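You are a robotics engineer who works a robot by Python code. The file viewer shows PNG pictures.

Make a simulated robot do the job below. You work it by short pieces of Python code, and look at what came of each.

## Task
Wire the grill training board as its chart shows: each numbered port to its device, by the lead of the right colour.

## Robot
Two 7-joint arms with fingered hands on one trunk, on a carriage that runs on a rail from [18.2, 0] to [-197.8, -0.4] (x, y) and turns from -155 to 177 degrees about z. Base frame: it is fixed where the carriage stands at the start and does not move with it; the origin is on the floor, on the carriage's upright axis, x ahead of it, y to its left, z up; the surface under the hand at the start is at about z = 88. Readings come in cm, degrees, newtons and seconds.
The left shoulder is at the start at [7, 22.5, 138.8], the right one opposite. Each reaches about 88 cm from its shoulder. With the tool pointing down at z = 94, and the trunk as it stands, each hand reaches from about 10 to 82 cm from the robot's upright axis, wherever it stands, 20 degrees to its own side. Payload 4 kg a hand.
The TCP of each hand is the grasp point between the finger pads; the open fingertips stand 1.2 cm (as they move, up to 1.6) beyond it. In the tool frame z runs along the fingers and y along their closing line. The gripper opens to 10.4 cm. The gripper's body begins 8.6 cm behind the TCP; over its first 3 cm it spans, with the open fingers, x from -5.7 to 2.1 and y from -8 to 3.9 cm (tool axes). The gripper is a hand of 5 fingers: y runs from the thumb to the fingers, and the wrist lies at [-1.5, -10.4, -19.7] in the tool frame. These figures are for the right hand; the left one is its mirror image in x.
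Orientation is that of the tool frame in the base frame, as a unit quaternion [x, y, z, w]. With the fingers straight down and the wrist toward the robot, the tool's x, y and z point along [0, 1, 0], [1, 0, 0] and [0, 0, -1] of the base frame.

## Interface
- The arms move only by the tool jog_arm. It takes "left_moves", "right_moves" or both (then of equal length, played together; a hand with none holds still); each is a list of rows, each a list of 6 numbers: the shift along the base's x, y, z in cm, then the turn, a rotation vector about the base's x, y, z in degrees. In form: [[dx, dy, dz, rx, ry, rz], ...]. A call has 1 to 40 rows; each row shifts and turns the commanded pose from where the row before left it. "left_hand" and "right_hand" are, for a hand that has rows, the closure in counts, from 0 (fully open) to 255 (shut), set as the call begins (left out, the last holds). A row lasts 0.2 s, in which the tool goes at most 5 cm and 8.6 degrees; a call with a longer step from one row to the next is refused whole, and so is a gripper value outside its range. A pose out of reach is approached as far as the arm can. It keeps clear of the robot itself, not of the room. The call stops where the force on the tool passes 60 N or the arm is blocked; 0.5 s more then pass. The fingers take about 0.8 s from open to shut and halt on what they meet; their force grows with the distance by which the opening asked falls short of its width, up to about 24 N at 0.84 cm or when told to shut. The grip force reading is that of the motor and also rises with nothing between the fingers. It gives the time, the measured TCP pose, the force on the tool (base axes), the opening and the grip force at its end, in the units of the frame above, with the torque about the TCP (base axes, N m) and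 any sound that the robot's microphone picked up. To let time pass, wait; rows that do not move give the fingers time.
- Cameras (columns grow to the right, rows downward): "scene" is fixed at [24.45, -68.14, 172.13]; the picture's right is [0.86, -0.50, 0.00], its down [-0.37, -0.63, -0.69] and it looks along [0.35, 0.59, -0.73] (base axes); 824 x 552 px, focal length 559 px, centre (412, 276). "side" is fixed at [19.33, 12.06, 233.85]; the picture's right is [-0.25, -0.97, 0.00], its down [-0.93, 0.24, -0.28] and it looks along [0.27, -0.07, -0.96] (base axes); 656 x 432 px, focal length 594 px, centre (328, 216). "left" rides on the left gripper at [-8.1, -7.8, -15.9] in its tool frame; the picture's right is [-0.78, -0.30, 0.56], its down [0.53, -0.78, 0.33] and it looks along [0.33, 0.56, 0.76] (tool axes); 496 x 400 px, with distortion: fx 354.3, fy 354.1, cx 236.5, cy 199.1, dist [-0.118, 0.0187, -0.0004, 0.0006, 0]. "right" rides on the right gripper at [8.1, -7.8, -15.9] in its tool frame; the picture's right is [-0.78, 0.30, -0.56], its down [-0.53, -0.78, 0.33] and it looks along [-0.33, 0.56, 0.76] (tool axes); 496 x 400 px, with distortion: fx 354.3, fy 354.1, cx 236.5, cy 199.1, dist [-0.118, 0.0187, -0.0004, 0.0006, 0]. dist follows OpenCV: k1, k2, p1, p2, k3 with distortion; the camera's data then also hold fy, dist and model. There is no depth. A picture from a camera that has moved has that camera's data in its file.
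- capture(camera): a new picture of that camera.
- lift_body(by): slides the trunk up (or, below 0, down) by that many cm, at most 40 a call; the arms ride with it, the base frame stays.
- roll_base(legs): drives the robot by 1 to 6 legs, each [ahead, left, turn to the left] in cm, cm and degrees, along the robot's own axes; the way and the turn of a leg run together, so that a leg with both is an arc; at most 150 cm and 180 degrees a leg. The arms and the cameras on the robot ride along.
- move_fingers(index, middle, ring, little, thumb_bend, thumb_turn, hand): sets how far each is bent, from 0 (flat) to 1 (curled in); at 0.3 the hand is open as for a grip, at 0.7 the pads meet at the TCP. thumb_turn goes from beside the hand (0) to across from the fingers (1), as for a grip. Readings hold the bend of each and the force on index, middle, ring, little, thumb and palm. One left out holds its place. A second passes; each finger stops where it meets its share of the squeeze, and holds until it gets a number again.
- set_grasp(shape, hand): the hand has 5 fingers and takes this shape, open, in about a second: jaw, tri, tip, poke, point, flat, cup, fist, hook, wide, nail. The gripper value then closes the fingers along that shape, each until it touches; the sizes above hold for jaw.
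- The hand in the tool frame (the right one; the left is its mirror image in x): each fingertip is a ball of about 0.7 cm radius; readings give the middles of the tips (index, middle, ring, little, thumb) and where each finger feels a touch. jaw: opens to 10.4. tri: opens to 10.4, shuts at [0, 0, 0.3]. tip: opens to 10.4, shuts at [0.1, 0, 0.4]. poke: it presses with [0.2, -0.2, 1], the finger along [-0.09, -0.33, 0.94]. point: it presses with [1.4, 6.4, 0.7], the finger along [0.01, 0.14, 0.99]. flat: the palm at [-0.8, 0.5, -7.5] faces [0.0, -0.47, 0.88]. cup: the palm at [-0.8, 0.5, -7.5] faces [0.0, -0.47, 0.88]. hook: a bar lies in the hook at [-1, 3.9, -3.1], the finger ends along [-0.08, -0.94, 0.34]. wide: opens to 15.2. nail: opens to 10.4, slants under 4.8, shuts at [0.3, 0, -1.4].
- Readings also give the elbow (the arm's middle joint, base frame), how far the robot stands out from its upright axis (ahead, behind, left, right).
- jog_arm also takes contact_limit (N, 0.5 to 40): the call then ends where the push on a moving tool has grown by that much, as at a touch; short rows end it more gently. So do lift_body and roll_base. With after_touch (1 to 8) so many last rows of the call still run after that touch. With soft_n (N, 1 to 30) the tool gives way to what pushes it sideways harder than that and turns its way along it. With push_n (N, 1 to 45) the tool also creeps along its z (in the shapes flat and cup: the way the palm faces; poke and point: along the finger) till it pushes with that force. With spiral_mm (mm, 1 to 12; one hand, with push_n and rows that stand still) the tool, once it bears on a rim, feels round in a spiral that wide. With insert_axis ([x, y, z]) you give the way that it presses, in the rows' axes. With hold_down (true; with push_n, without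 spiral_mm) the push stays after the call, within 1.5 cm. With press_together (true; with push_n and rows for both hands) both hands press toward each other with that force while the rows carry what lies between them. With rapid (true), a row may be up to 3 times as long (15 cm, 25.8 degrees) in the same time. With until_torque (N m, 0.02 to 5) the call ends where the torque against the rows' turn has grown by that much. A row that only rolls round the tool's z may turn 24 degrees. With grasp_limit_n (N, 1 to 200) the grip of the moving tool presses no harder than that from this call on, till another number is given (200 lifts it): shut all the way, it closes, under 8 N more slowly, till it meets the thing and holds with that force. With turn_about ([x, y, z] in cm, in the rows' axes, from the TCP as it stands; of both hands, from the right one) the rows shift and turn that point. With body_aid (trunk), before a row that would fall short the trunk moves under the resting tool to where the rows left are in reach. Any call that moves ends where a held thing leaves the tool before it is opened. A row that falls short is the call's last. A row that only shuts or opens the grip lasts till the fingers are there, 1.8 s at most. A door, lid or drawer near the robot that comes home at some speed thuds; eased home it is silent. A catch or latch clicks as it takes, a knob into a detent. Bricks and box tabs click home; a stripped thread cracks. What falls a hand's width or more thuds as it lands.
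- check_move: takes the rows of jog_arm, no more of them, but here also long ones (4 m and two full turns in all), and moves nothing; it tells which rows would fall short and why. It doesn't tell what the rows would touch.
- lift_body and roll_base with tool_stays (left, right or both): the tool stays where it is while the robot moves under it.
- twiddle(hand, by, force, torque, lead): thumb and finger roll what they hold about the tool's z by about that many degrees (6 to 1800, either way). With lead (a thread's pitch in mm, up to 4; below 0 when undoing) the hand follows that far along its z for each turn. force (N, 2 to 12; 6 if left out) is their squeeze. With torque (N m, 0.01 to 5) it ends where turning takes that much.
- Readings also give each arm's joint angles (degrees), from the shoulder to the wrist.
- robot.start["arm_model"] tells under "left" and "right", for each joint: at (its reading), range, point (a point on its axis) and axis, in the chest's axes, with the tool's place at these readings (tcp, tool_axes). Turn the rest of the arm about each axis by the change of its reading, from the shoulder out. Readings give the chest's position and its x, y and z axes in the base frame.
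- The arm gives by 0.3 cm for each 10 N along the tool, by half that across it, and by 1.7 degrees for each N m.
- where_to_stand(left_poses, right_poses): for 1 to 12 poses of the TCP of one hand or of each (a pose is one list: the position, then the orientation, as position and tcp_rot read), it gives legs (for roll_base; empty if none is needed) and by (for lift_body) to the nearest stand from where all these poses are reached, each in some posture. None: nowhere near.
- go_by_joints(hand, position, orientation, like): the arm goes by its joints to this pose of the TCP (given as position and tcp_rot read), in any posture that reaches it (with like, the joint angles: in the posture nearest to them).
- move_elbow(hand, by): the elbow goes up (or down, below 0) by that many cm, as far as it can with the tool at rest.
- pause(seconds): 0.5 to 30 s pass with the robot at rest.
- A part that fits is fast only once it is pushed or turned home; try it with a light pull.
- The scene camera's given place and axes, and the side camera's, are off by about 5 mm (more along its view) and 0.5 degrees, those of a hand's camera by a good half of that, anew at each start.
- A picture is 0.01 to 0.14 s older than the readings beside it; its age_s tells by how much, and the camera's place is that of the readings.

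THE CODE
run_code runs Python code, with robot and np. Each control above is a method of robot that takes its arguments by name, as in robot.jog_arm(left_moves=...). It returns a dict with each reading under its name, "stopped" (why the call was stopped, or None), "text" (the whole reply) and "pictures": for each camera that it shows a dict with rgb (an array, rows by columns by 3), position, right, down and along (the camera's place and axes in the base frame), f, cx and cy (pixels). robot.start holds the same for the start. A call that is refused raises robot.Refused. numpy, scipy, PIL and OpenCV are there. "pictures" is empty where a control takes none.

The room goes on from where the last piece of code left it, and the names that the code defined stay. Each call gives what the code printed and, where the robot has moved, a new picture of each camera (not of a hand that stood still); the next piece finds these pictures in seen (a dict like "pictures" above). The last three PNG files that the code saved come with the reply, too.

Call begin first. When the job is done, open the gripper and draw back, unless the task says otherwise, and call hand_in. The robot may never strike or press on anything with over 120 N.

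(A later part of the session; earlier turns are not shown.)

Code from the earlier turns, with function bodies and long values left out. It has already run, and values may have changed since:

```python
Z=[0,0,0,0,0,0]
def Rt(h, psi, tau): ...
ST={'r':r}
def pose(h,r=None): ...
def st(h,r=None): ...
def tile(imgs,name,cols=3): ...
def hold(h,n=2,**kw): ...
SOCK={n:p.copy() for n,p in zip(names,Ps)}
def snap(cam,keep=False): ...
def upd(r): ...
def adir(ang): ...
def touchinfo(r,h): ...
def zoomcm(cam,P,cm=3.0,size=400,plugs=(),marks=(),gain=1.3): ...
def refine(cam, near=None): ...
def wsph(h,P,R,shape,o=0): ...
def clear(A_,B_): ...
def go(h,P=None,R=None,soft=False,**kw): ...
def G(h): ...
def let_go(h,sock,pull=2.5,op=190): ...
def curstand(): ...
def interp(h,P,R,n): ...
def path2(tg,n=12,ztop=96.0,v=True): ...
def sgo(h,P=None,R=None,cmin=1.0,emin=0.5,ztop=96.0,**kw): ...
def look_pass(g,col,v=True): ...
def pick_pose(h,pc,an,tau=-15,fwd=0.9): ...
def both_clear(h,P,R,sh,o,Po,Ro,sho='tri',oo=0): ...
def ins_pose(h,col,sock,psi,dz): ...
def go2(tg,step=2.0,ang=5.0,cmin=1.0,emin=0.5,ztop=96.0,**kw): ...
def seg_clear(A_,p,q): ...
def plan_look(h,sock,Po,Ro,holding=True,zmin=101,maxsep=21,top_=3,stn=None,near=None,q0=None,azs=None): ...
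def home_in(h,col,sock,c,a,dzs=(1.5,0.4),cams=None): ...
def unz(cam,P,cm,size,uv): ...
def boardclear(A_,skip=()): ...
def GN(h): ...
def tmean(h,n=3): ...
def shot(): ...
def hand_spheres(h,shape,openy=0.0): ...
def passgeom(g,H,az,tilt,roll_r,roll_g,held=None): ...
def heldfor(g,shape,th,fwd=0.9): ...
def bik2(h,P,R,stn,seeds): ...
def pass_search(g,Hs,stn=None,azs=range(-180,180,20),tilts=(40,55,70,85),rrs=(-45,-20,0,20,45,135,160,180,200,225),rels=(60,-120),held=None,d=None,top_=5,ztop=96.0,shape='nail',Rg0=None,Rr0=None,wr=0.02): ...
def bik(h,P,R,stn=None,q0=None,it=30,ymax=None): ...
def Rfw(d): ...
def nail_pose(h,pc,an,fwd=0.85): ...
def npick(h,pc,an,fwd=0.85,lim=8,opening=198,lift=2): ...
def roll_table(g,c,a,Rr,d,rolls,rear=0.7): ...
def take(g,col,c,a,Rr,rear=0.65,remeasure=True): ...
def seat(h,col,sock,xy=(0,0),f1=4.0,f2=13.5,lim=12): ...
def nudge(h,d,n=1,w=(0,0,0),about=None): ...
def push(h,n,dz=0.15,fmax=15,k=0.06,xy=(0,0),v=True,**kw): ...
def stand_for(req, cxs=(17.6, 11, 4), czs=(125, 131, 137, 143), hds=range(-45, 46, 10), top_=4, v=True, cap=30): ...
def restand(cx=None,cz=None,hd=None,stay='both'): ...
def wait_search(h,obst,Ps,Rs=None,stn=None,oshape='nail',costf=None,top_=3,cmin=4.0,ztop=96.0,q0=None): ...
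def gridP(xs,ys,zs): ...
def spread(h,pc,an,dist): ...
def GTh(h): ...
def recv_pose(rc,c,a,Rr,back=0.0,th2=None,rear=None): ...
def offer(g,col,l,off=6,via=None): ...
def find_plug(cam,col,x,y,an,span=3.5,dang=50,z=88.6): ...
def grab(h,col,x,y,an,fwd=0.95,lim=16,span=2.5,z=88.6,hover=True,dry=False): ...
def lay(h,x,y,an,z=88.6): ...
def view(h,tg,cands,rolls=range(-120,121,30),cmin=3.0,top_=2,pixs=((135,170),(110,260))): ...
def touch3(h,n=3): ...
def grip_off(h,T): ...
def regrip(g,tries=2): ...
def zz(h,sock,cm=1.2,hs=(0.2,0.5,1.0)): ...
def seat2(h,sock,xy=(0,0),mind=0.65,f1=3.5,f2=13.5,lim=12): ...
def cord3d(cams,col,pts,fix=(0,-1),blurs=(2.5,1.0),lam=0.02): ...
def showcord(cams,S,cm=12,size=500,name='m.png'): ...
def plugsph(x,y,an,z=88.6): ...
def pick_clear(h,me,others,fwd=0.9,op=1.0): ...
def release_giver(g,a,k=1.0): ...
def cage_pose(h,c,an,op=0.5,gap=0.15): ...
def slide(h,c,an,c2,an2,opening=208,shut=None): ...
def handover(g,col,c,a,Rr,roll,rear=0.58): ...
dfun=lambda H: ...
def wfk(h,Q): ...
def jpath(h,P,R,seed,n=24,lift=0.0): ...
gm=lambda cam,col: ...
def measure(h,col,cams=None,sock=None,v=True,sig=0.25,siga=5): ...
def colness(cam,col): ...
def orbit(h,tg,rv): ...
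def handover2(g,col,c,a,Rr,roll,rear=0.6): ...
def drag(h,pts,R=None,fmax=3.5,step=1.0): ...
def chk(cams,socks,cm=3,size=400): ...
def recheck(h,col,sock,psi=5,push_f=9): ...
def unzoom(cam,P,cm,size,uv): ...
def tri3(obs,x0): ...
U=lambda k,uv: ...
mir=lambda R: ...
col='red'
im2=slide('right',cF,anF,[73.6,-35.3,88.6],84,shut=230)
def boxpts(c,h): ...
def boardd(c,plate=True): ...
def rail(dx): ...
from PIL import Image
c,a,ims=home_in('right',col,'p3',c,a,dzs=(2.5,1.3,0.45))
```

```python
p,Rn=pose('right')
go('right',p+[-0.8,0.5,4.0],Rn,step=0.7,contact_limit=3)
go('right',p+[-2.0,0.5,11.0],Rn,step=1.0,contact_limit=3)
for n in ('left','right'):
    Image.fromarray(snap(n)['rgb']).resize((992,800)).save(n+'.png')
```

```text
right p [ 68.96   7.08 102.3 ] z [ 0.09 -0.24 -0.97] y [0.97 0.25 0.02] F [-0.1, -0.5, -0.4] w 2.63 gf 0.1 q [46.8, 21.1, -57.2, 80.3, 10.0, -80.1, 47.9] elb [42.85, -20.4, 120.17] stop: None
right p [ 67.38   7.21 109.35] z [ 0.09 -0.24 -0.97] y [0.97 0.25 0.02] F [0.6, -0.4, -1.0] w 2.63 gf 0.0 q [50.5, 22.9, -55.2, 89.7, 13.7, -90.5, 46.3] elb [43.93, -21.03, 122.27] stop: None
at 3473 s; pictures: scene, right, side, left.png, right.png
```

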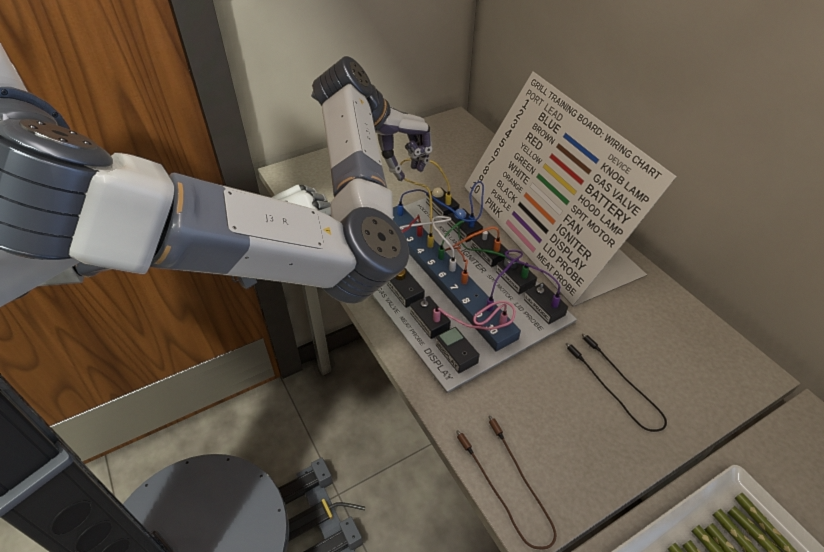

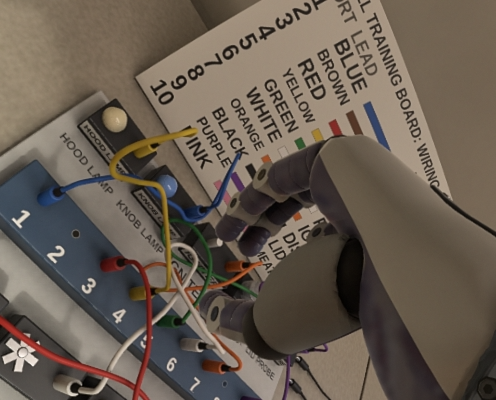

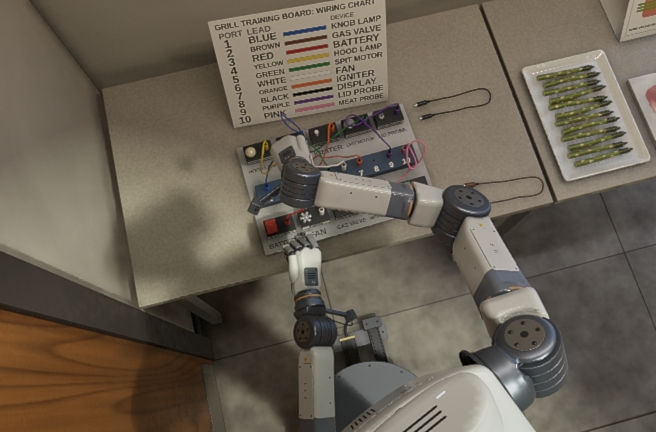

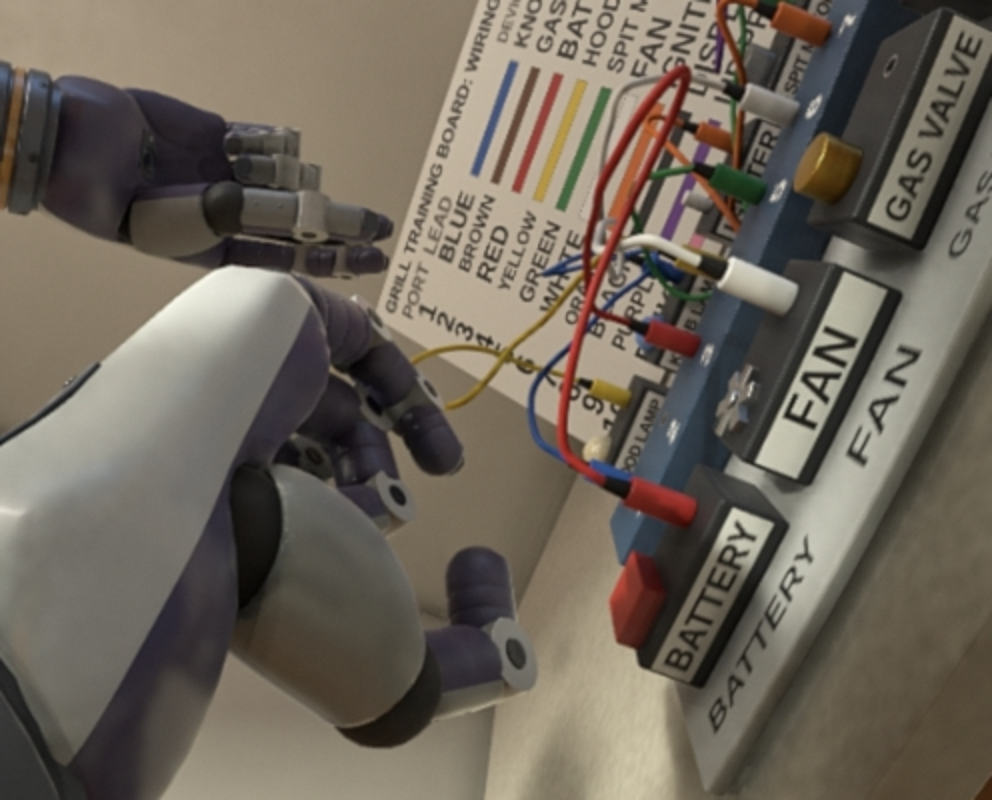

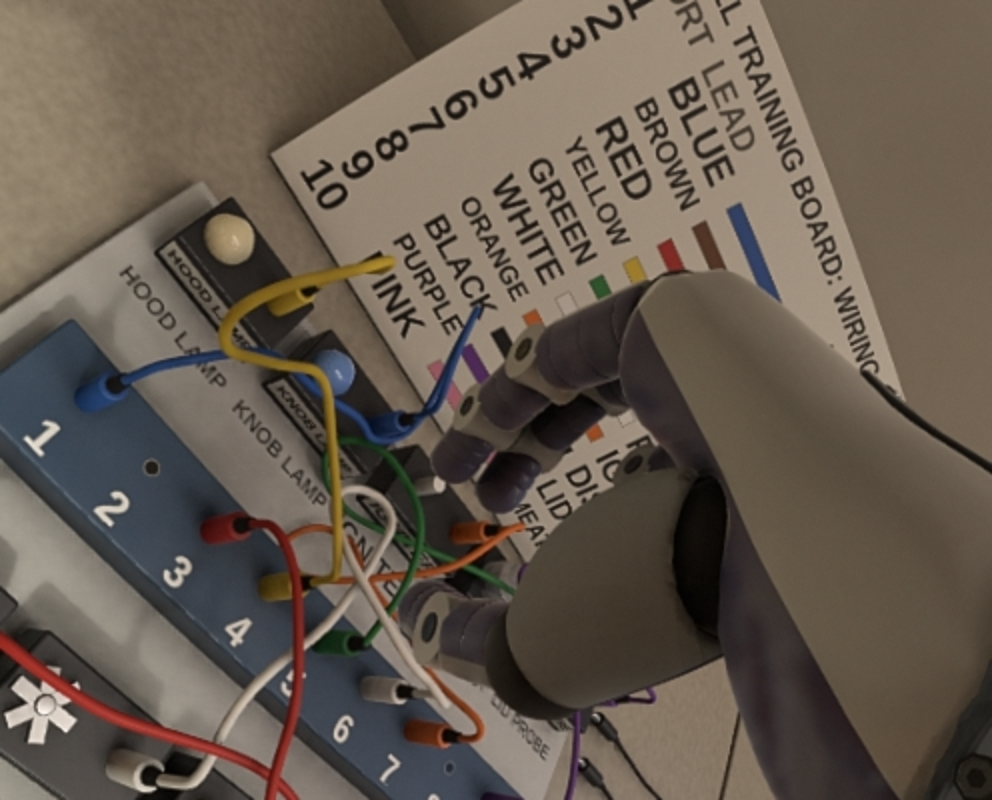

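```python
import linecache,re
Rn=pose('right')[1]
sgo('right',[62,-4,114],Rn,ztop=103,v=False)
sgo('right',[60,-22,112],Rt('right',10,-5),ztop=103)
C1=np.array([63,0,96.])
cs=[snap('side'),snap('scene'),refine(snap('left')),refine(snap('right'))]
rp=[[59.87,11.66,96],[60,9,98.3],[60,4,98.5],[61,-1,97.5],[63,-3.5,97],[66,-1,98.5],[68,3,98.5],[69.7,6.5,96]]
rp,RS=cord3d(cs[:3],'red',rp,blurs=(5,2.5,1.0),lam=0.03);print(rp.round(1),np.linalg.norm(np.diff(RS,axis=0),axis=1).sum())
tile([zoomcm(k,C1,16,640,[],list(RS[::3])+[SOCK['gas']+[0,0,z] for z in(0,4,8)],gain=1.2) for k in cs],'m.png',2)
```

```text
path: hands 12.1 (end 16.0) | right marg 20 ely -21 env [20.1  5.1 25.5 36.9]
path: hands 16.0 (end 26.4) | right marg 17 ely -33 env [22.9  7.9 32.2 48. ]
right p [ 59.77 -22.09 112.09] z [ 0.02 -0.09 -1.  ] y [0.98 0.18 0.01] F [0.3, 0.6, 0.1] w 2.63 gf 0.1 q [16.3, 82.6, -31.3, 123.4, 41.8, -61.8, 56.6] elb [30.5, -49.33, 137.09] stop: None
[[59.9 11.7 96. ]
 [59.  11.3 96.3]
 [60.1  8.7 98.2]
 [60.  -0.5 99. ]
 [58.8 -1.1 99.4]
 [63.6  1.3 98.3]
 [68.1  5.1 98.1]
 [69.7  6.5 96. ]] 31.146314613232754
at 3477 s; pictures: scene, right, side, m.png
```

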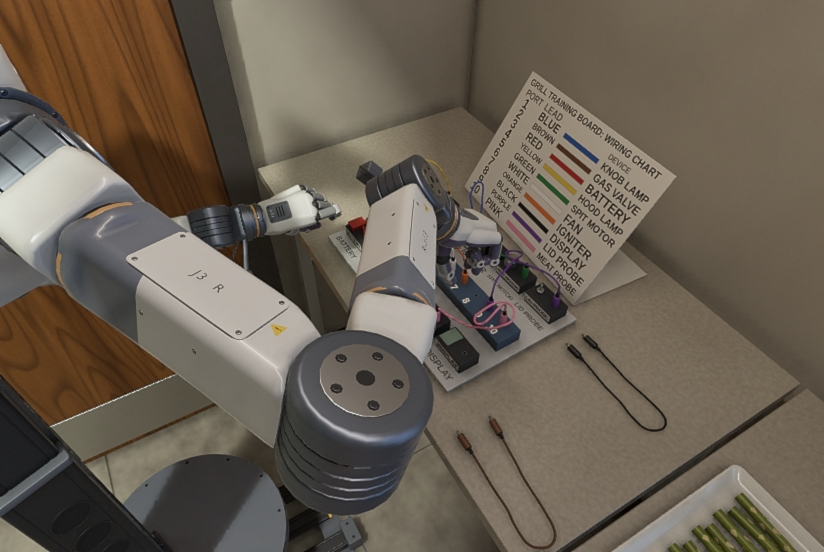

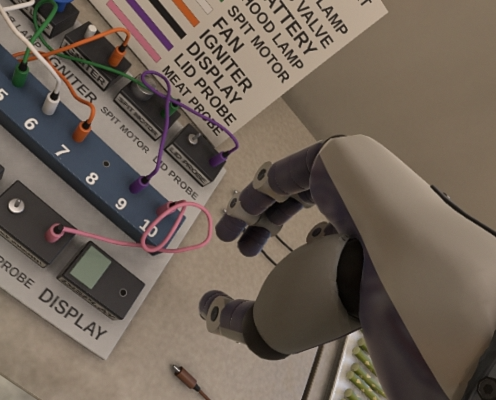

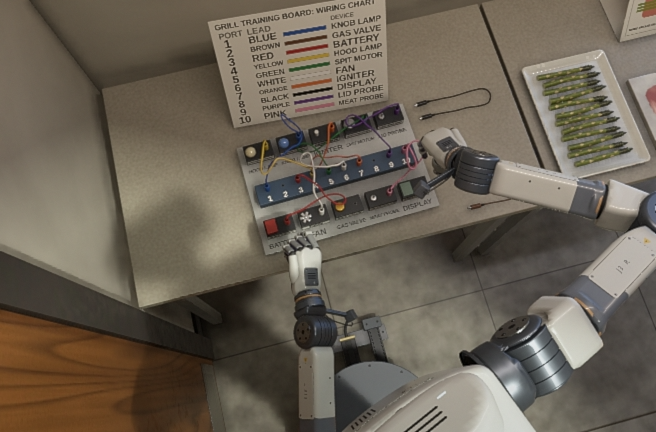

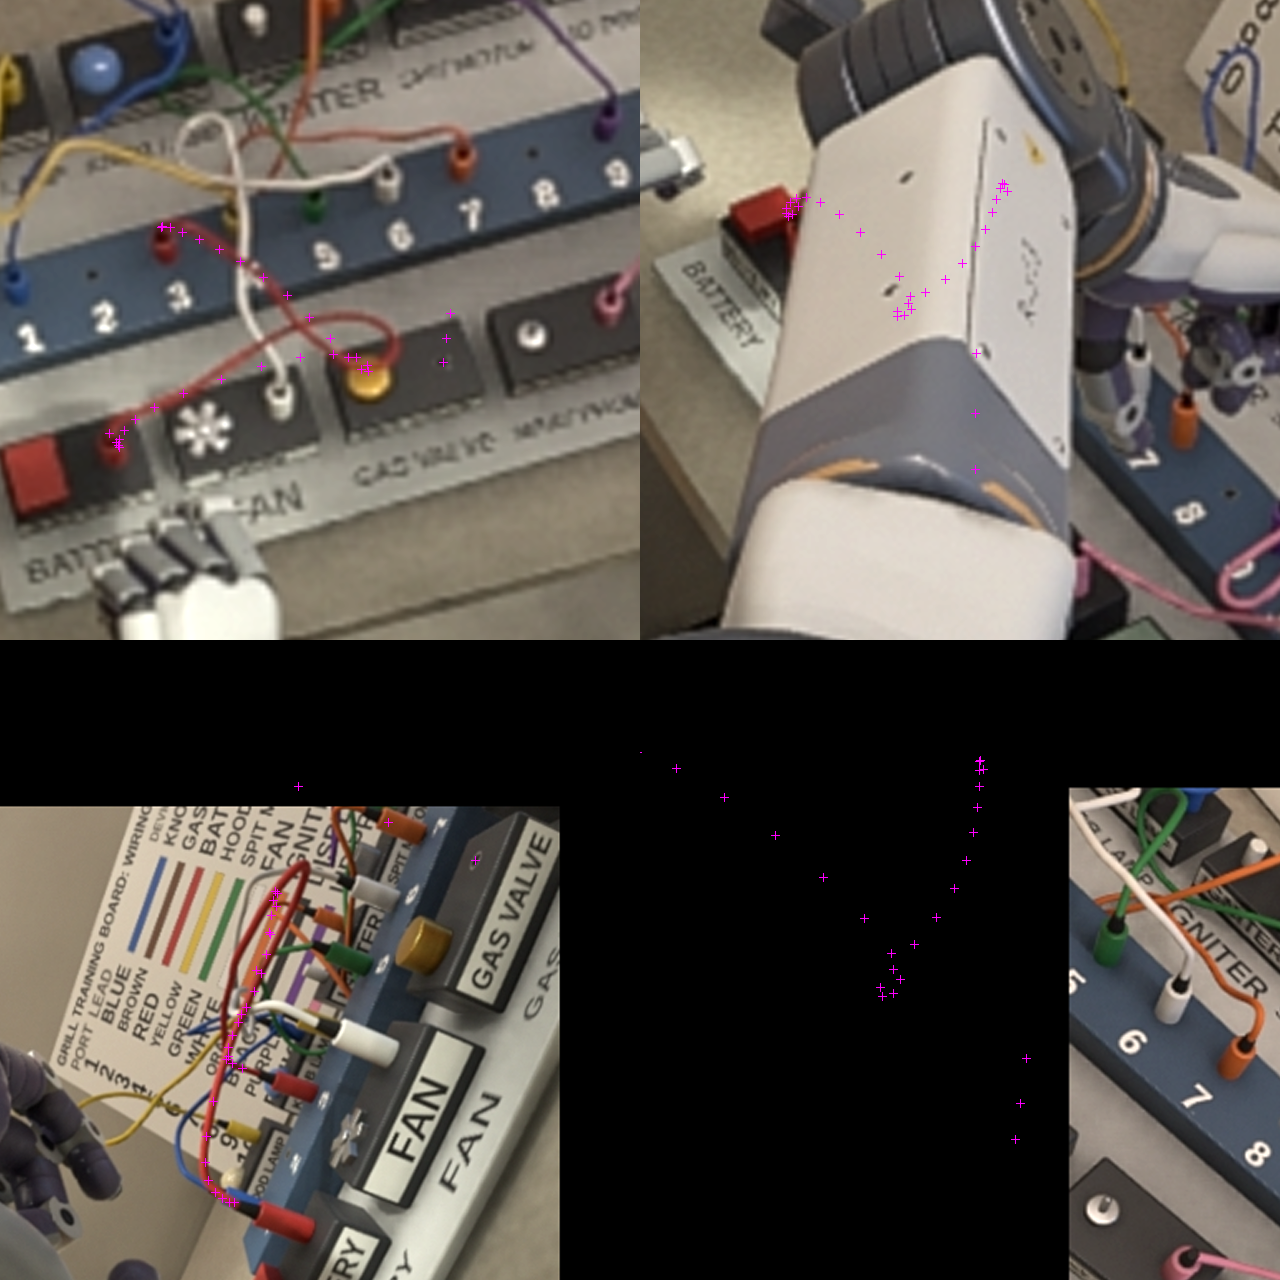

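```python
col='brown'
k=snap('scene');k2=snap('side')
F=[find_plug(k,'brown',*b,span=1.5,dang=20) for b in [(53.3,-35.8,88),(59.1,-36.4,83)]];print(F)
req=[('right',*cage_pose('right',(53.3,-35.8),88)),('right',*cage_pose('right',(59.1,-36.4),83)),('right',*cage_pose('right',(72,-35.5),80)),('right',*cage_pose('right',(64.5,-35.5),85))]
stand_for(req,cxs=(14,11,8,4,0),czs=(135,139,143),hds=range(-45,-4,5),cap=40)
for i in(0,1):
    P,R=cage_pose('right',F[i][0],F[i][1]);print(i,[round(clear(wsph('right',P,R,'tri',o),plugsph(F[1-i][0][0],F[1-i][0][1],F[1-i][1])),2) for o in(0.3,0.7)],boardclear(wsph('right',P,R,'tri',0.7),skip=['table']))
print(curstand());st('left')
```

```text
[(array([ 53.04, -35.86,  88.6 ]), np.float64(88.79787987663161), np.float64(226.1598663330078)), (array([ 58.92, -36.29,  88.6 ]), np.float64(83.72339341158113), np.float64(221.31700134277344))]
[  4. 139.  -5.] [48. 59. 47. 62.]
[  8. 143.  -5.] [48. 58. 53. 64.]
[  8. 139.  -5.] [42. 51. 56. 62.]
[  4. 135.  -5.] [42. 53. 52. 65.]
0 [np.float64(2.52), np.float64(2.24)] [('plate', 6.92), ('disp', 8.91)]
1 [np.float64(2.99), np.float64(2.64)] [('plate', 7.78), ('disp', 9.17)]
(np.float64(1.94), np.float64(141.64), np.float64(19.90087015637509))
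left p [51.96 11.83 99.95] z [ 0.72  0.31 -0.63] y [ 0.69 -0.45  0.57] F [0.4, -0.1, 0.4] w 2.34 gf 0.1 q [-7.3, -4.2, -33.9, 96.1, -52.6, -16.3, 12.9] elb [-0.53, 19.35, 107.74] stop: None
at 3477 s; pictures: none, as the robot has not moved
```

```python
go2({'left':([50,12,108],None),'right':([58,-30,110],Rt('right',0,-5))},ztop=99)
restand(cx=6,cz=141,hd=4)
go2({'left':([55,4,114],Rt('left',10,20)),'right':([58,-36,106],Rt('right',0,-5))},ztop=99)
restand(cx=7,cz=141,hd=-12)
upd(robot.jog_arm(right_moves=[Z]*4,right_hand=208,grasp_limit_n=6))
P,R=cage_pose('right',F[1][0],F[1][1]);sgo('right',P+[0,0,8],R,ztop=92)
cam=snap('right');F=[find_plug(cam,'brown',b[0][0],b[0][1],b[1],span=1.2,dang=20) for b in F];print(F)
tile([zoomcm(cam,np.array([56,-36,88.6]),7,500,[(f[0],adir(f[1]),False) for f in F]),gm(cam,'brown')],'m.png')
```

```text
path: hands 26.2 (end 26.9) | left marg 19 ely 26 env [ 9.9  4.8 36.9 19.3] | right marg 21 ely -49 env [20.9 10.4 33.3 64.3]
left p [ 49.99  11.95 107.89] z [ 0.72  0.31 -0.63] y [ 0.69 -0.45  0.56] F [-0.5, 0.3, 0.2] w 2.34 gf 0.0 q [-2.8, 4.1, -43.3, 111.9, -40.6, -34.2, 7.1] elb [0.49, 24.43, 108.07] stop: None
right p [ 58.12 -29.93 109.78] z [-0.01 -0.08 -1.  ] y [ 1.   -0.   -0.01] F [-0.3, -0.5, 0.8] w 2.63 gf 0.1 q [9.1, 98.2, -38.6, 122.3, 37.4, -47.8, 75.7] elb [28.78, -50.39, 145.39] stop: None
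stand [  5.8 141.7   4.2] elbows [0.9, 26.66, 109.71] [24.13, -52.02, 128.71]
path: hands 23.7 (end 27.2) | left marg 14 ely 27 env [18.4 11.8 38.6 18.3] | right marg 23 ely -52 env [16.9 10.  33.9 70.6]
left p [ 55.1    3.95 114.16] z [-0.06 -0.33 -0.94] y [ 0.98 -0.17 -0.  ] F [0.2, 0.0, 0.4] w 2.34 gf 0.1 q [26.1, 12.0, -31.7, 117.9, 25.6, -90.1, 37.5] elb [26.76, 30.03, 112.27] stop: None
right p [ 58.11 -36.2  106.03] z [-0.01 -0.09 -1.  ] y [ 1.   -0.   -0.01] F [0.0, -0.2, -0.7] w 2.63 gf 0.0 q [16.6, 72.8, -35.0, 113.9, 37.5, -56.8, 47.2] elb [21.61, -53.32, 131.26] stop: None
stand [  7.3 141.7 -11.9] elbows [30.0, 32.49, 112.2] [19.06, -49.64, 122.79]
path: hands 27.3 (end 28.2) | right marg 38 ely -48 env [ 8.2 10.3 29.5 76.7]
right p [ 58.97 -36.04  97.31] z [-0.  0. -1.] y [ 0.99 -0.11 -0.  ] F [-0.1, -0.4, 0.0] w 2.03 gf 0.0 q [27.9, 41.4, -43.9, 94.0, 28.2, -57.3, 35.1] elb [18.4, -47.36, 119.2] stop: None
[(array([ 53.03, -35.97,  88.6 ]), np.float64(89.33060832277616), np.float64(310.09991455078125)), (array([ 58.9, -36.4,  88.6]), np.float64(83.34055793338706), np.float64(282.73907470703125))]
at 3496 s; pictures: scene, right, left, side, m.png
```

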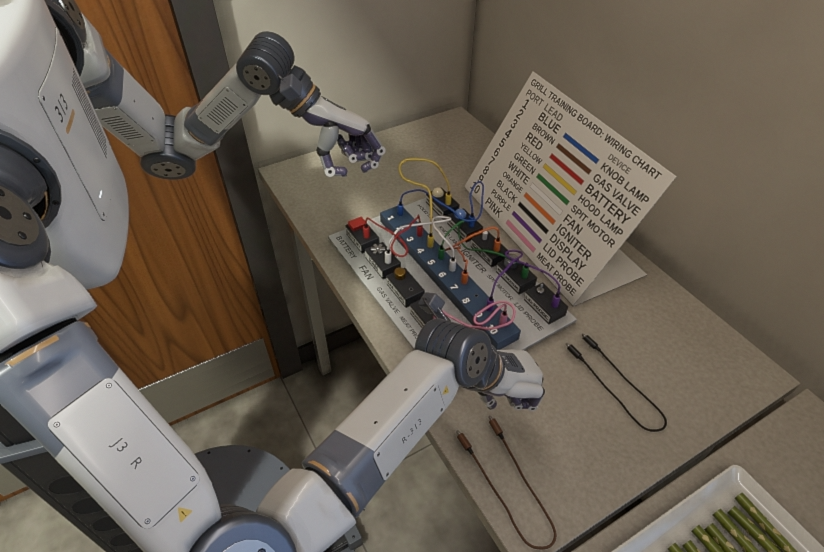

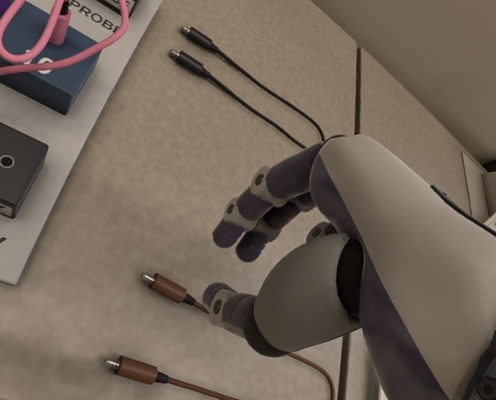

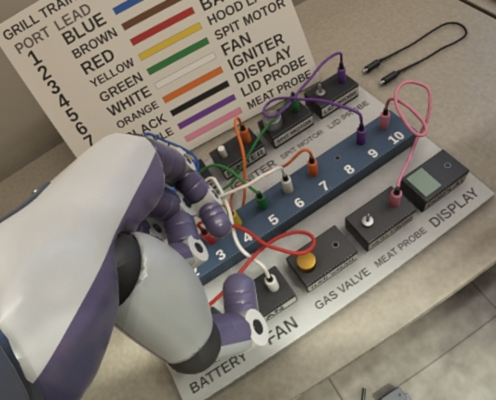

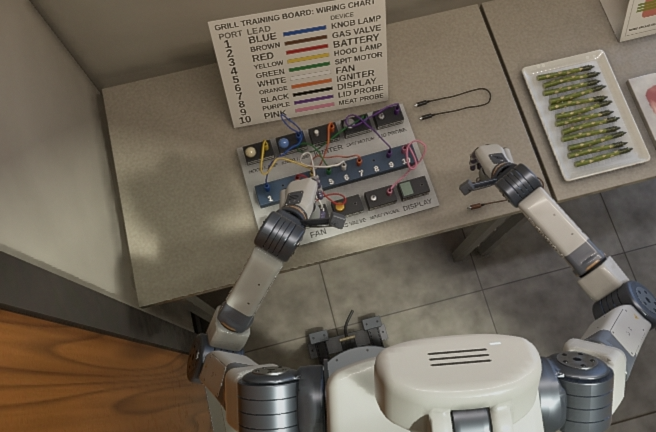

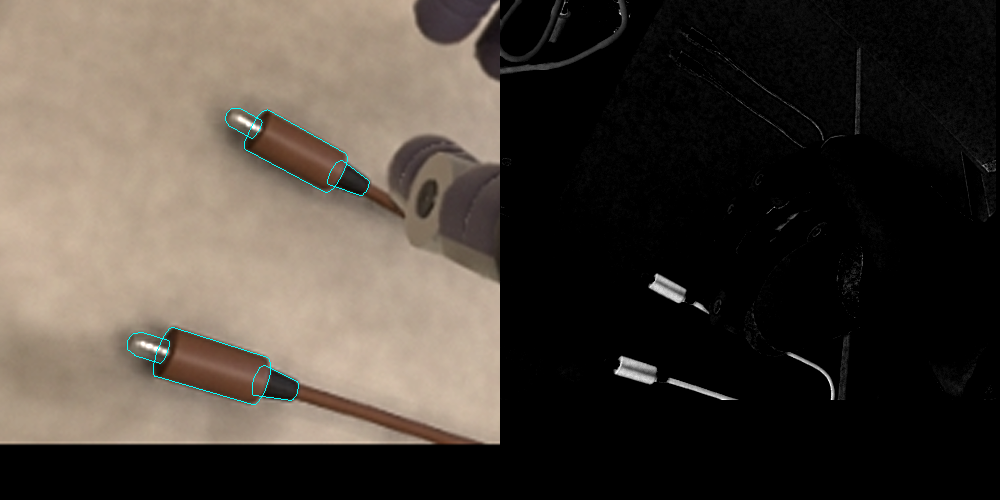

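```python
im1=slide('right',F[1][0],F[1][1],[65.0,-36.0,88.6],80,shut=230)
cam=snap('right');cF,anF,sc=find_plug(cam,col,65,-36,80,span=2.5);print(cF,anF,sc)
P,R=cage_pose('right',F[0][0],F[0][1]);sgo('right',P+[2,0,8],R,ztop=92,v=False)
cam=snap('right');cN,anN,sc=find_plug(cam,col,53,-36,89,span=2.5);print(cN,anN,sc)
tile([im1,zoomcm(cam,np.array([58,-36,88.6]),9,500,[(cN,adir(anN),False),(cF,adir(anF),False)])],'m.png')
```

```text
path: hands 28.2 (end 28.8) | right marg 50 ely -46 env [ 3.7  9.2 27.6 80.7]
down [-0.11  0.05 -0.03] {'right_mean force': [-0.32, 0.11, 0.44], 'right_finger forces': [0.0, 0.1, 0.1, 0.0, 0.1, 0.0]}
caged 1.18 {'right_mean force': [0.1, 0.05, 0.11], 'right_finger forces': [1.8, 1.6, 0.0, 0.1, 3.7, 0.1], 'right_touch': [[0.79, 0.44, 0.47], [-0.85, 0.63, 0.45], None, None, [0.09, -0.67, 0.37]]}
slid [0.02 0.19 0.03] {'right_mean force': [-0.08, 0.01, 1.39], 'right_finger forces': [0.6, 0.3, 0.1, 0.1, 1.3, 0.0], 'right_touch': [[0.87, 0.32, 0.49], [-0.9, 0.53, 0.54], None, None, [0.01, -0.81, 0.56]]}
[ 64.85 -36.    88.6 ] 76.50663456179532 286.3326721191406
path: hands 28.4 (end 29.5) | right marg 43 ely -44 env [ 7.2  9.8 25.1 77.6]
[ 53.16 -35.92  88.6 ] 95.62056896678178 300.9486083984375
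at 3512 s; pictures: scene, right, side, m.png
```

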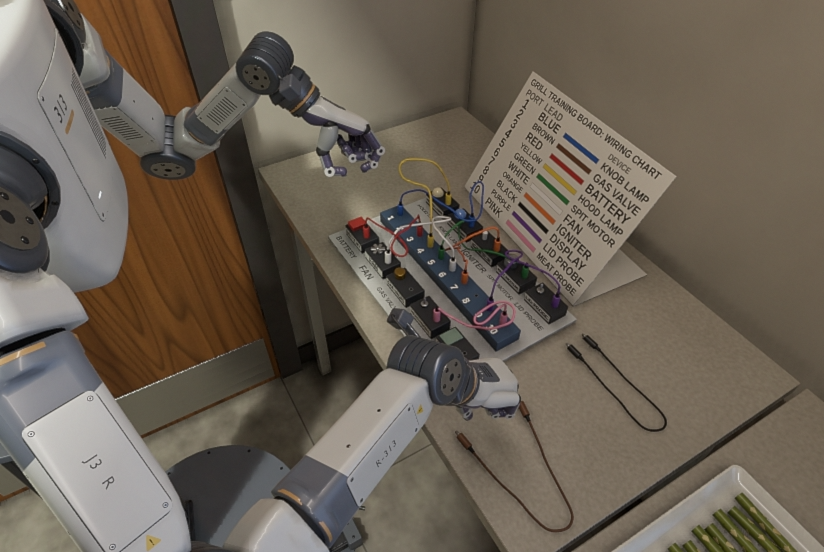

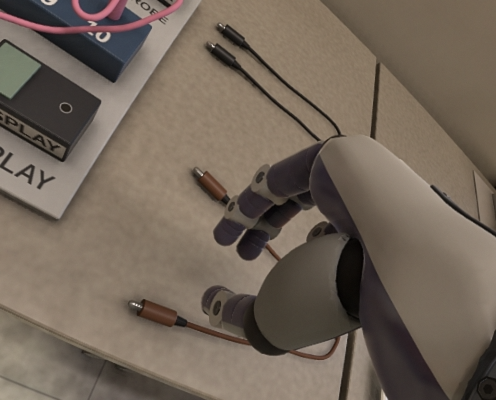

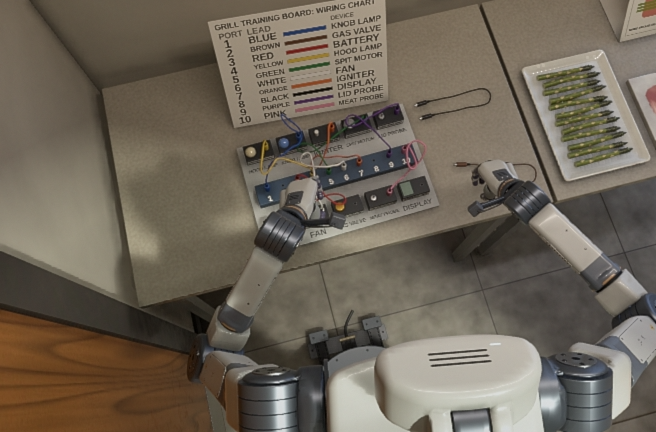

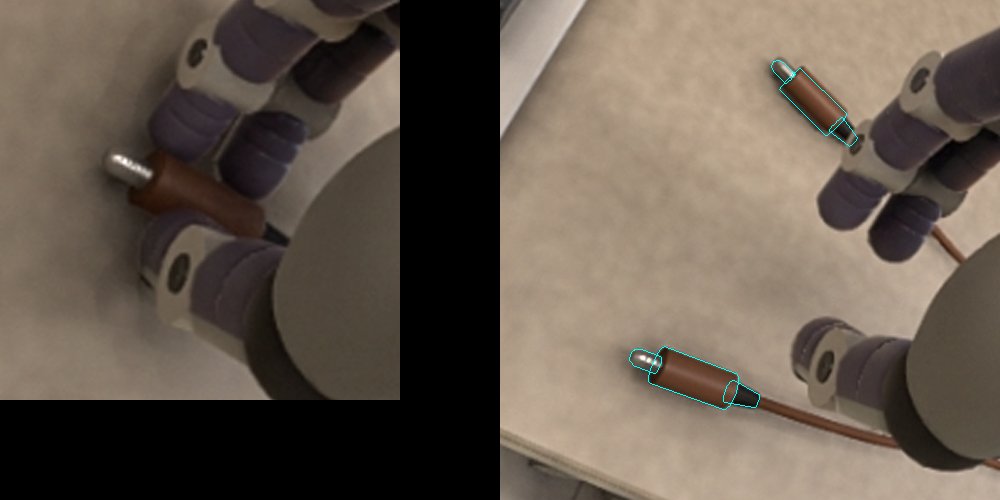

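```python
im1=slide('right',cN,anN,[59.0,-35.8,88.6],92,shut=230)
cam=snap('right');cN,anN,sc=find_plug(cam,col,59,-35.8,92,span=2.5);print(cN,anN,sc)
P,R=cage_pose('right',cF,anF);sgo('right',P+[-1.5,-1,7],R,ztop=92,v=False)
cam=snap('right');cF,anF,sc=find_plug(cam,col,cF[0],cF[1],anF,span=2.0);print(cF,anF,sc)
im2=slide('right',cF,anF,[72.8,-35.3,88.6],82,shut=230)
cam=snap('right');cF,anF,sc=find_plug(cam,col,72.8,-35.3,80,span=2.5);print(cF,anF,sc)
P,R=cage_pose('right',cN,anN);sgo('right',P+[2,0,8],R,ztop=92,v=False)
cam=snap('right');cN,anN,sc=find_plug(cam,col,cN[0],cN[1],anN,span=2.5);print(cN,anN,sc)
tile([im1,im2,zoomcm(cam,np.array([63,-36,88.6]),10,400,[(cN,adir(anN),False),(cF,adir(anF),False)])],'m.png')
```

```text
path: hands 29.5 (end 31.6) | right marg 43 ely -49 env [ 3.7  8.3 32.  77.5]
down [ 0.04 -0.01  0.12] {'right_mean force': [0.28, -0.08, -0.23], 'right_finger forces': [0.0, 0.0, 0.0, 0.1, 0.1, 0.1]}
caged 1.05 {'right_mean force': [0.05, -0.12, 0.11], 'right_finger forces': [1.7, 2.2, 0.1, 0.0, 4.1, 0.1], 'right_touch': [[0.95, 0.74, 0.53], [-0.82, 0.61, 0.46], None, None, [-0.02, -0.48, 0.42]]}
  >> stopped in row 9 (right hand): the force on the tool changed by as much as was asked; the commanded pose now lies on the row's line, as far along as the tool got
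STOPPED stopped in row 9 (right hand): the force on the tool changed by as much as was asked; the commanded pose now lies on the row's line, as far along as the tool got
Traceback (most recent call last):
  File "code429", line 1, in <module>
    im1=slide('right',cN,anN,[59.0,-35.8,88.6],92,shut=230)
  File "code264", line 8, in slide
    go(h,P2,R2,step=0.7,ang=3,v=False,contact_limit=4);r=hold(h,2);print('slid',pose(h)[0]-P2,touchinfo(r,h))
    ~~^^^^^^^^^^^^^^^^^^^^^^^^^^^^^^^^^^^^^^^^^^^^^^^^
  File "code48", line 5, in go
    if r['stopped'] and not soft: raise RuntimeError('stopped: '+r['stopped'])
                                  ^^^^^^^^^^^^^^^^^^^^^^^^^^^^^^^^^^^^^^^^^^^^
RuntimeError: stopped: stopped in row 9 (right hand): the force on the tool changed by as much as was asked; the commanded pose now lies on the row's line, as far along as the tool got
at 3522 s; pictures: scene, right, side
```

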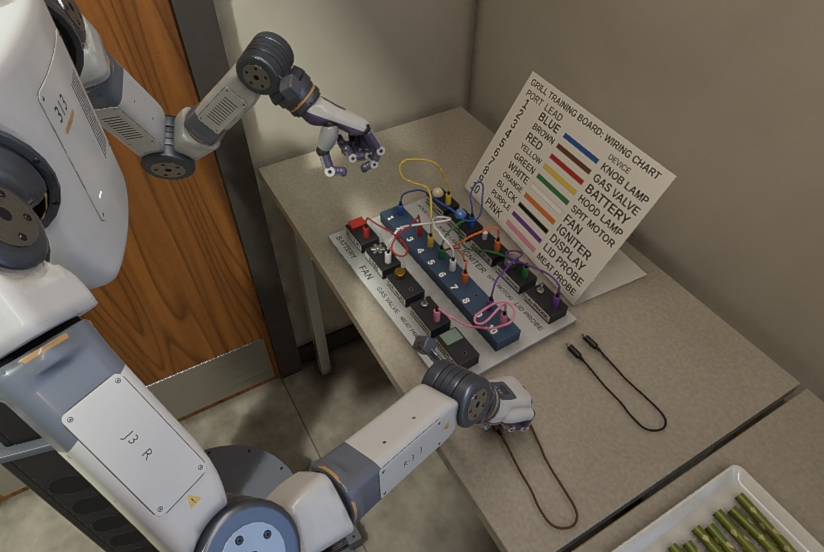

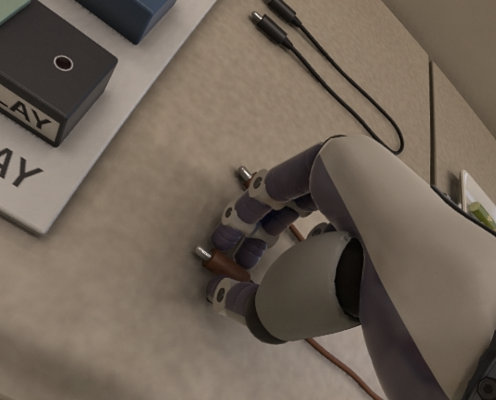

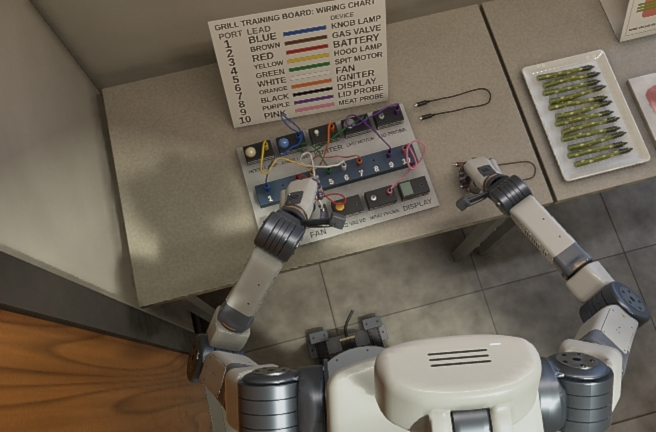

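```python
r=hold('right',2);st('right');print(touchinfo(r,'right'))
hold('right',4,right_hand=203);go('right',pose('right')[0]+[0,0,2],None,step=0.6,v=False);go('right',pose('right')[0]+[0,-1.5,5],None,step=1.5,v=False)
cam=snap('right');cN,anN,sc=find_plug(cam,col,58.8,-35.8,92,span=2.0);print(cN,anN,sc)
P,R=cage_pose('right',cF,anF);sgo('right',P+[-1.5,-1,7],R,ztop=92,v=False)
cam=snap('right');cF,anF,sc=find_plug(cam,col,cF[0],cF[1],anF,span=2.0);print(cF,anF,sc)
tile([zoomcm(cam,np.array([62,-36,88.6]),8,500,[(cN,adir(anN),False),(cF,adir(anF),False)])],'m.png')
```

```text
right p [ 59.   -35.56  89.28] z [-0.01  0.   -1.  ] y [ 1.    0.04 -0.01] F [-0.2, 0.1, 2.6] w 0.93 gf 0.2 q [27.0, 37.6, -48.4, 80.4, 32.4, -42.4, 22.9] elb [19.15, -45.57, 117.35] stop: None
{'right_mean force': [-0.35, -0.5, 2.83], 'right_finger forces': [0.2, 0.5, 0.0, 0.0, 2.9, 0.0], 'right_touch': [None, [-0.78, 0.59, 0.48], None, None, [0.23, -1.13, 1.0]]}
[ 59.03 -35.76  88.6 ] 84.96533504778057 286.5561218261719
path: hands 27.6 (end 27.6) | right marg 54 ely -45 env [ 7.  10.5 26.  80.6]
[ 64.89 -36.12  88.6 ] 75.53147733866396 282.0743713378906
at 3527 s; pictures: scene, right, side, m.png
```

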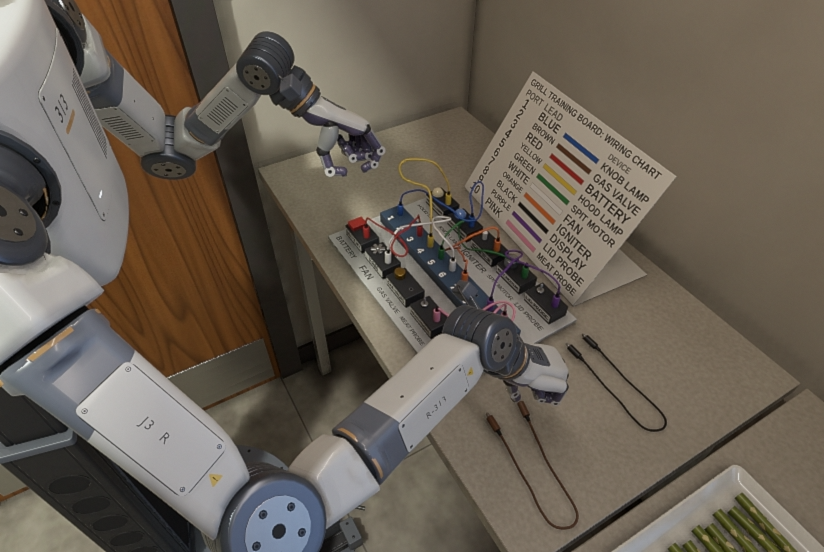

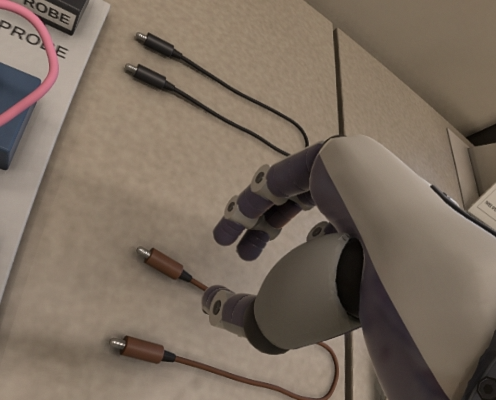

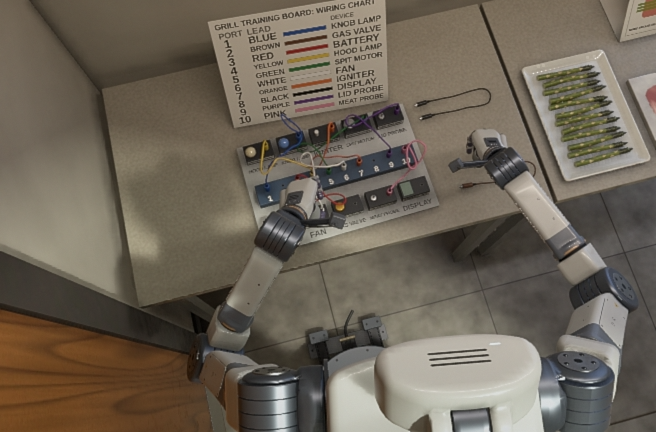

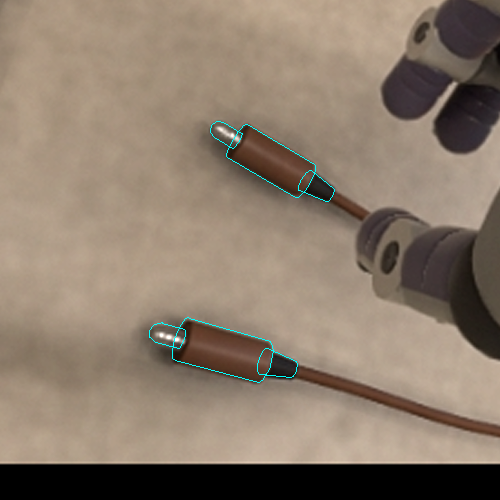

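```python
cage_pose.__defaults__=(0.5,0.24)
im2=slide('right',cF,anF,[72.6,-35.3,88.6],82,shut=230)
cam=snap('right');cF,anF,sc=find_plug(cam,col,72.6,-35.3,78,span=2.5);print(cF,anF,sc)
P,R=cage_pose('right',cN,anN);sgo('right',P+[2,0,8],R,ztop=92,v=False)
cam=snap('right');cN,anN,sc=find_plug(cam,col,cN[0],cN[1],anN,span=2.5);print(cN,anN,sc)
im3=zoomcm(cam,np.array([63,-36,88.6]),10,400,[(cN,adir(anN),False),(cF,adir(anF),False)])
if sc>220:
    im1=slide('right',cN,anN,[65.0,-35.6,88.6],92,shut=230)
    cam=snap('right');cN,anN,sc=find_plug(cam,col,65,-35.6,88,span=2.5);print(cN,anN,sc)
tile([im1,im2,im3],'m.png')
```

```text
path: hands 27.3 (end 27.3) | right marg 52 ely -42 env [ 3.7  8.8 23.  79.6]
down [ 0.1   0.03 -0.09] {'right_mean force': [-0.3, 0.53, -0.12], 'right_finger forces': [0.0, 0.0, 0.0, 0.0, 0.1, 0.0]}
caged 1.33 {'right_mean force': [-0.04, -0.17, 0.35], 'right_finger forces': [1.6, 1.6, 0.0, 0.0, 3.3, 0.0], 'right_touch': [[0.88, 0.71, 0.52], [-0.84, 0.71, 0.47], None, None, [0.01, -0.38, 0.38]]}
slid [-0.08  0.03  0.01] {'right_mean force': [-0.61, -0.08, 2.28], 'right_finger forces': [2.1, 1.7, 0.0, 0.0, 4.5, 0.0], 'right_touch': [[0.82, 0.84, 0.62], [-0.78, 0.69, 0.55], None, None, [0.11, -0.37, 0.41]]}
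[ 72.61 -35.37  88.6 ] 75.47797684624999 287.25750732421875
path: hands 27.5 (end 27.6) | right marg 46 ely -40 env [ 7.2  9.8 19.6 80.3]
[ 58.98 -35.64  88.6 ] 96.2562399013537 287.0137939453125
path: hands 27.3 (end 30.2) | right marg 54 ely -46 env [ 3.7  7.9 27.2 78.3]
down [-0.09  0.09  0.02] {'right_mean force': [-0.04, 0.15, -0.28], 'right_finger forces': [0.0, 0.0, 0.1, 0.0, 0.0, 0.0]}
caged 0.94 {'right_mean force': [-0.05, -0.17, 0.21], 'right_finger forces': [1.3, 2.0, 0.0, 0.0, 3.2, 0.0], 'right_touch': [[0.71, 0.59, 0.48], [-0.94, 0.63, 0.42], None, None, [0.09, -0.55, 0.45]]}
slid [ 0.09  0.08 -0.12] {'right_mean force': [-0.31, 0.89, 1.88], 'right_finger forces': [0.2, 0.6, 0.0, 0.1, 1.2, 0.2], 'right_touch': [None, [-0.8, 0.44, 0.61], None, None, [-0.13, -0.63, 0.49]]}
[ 64.92 -35.74  88.6 ] 87.74729032627762 288.4527282714844
at 3558 s; pictures: scene, right, side, m.png
```

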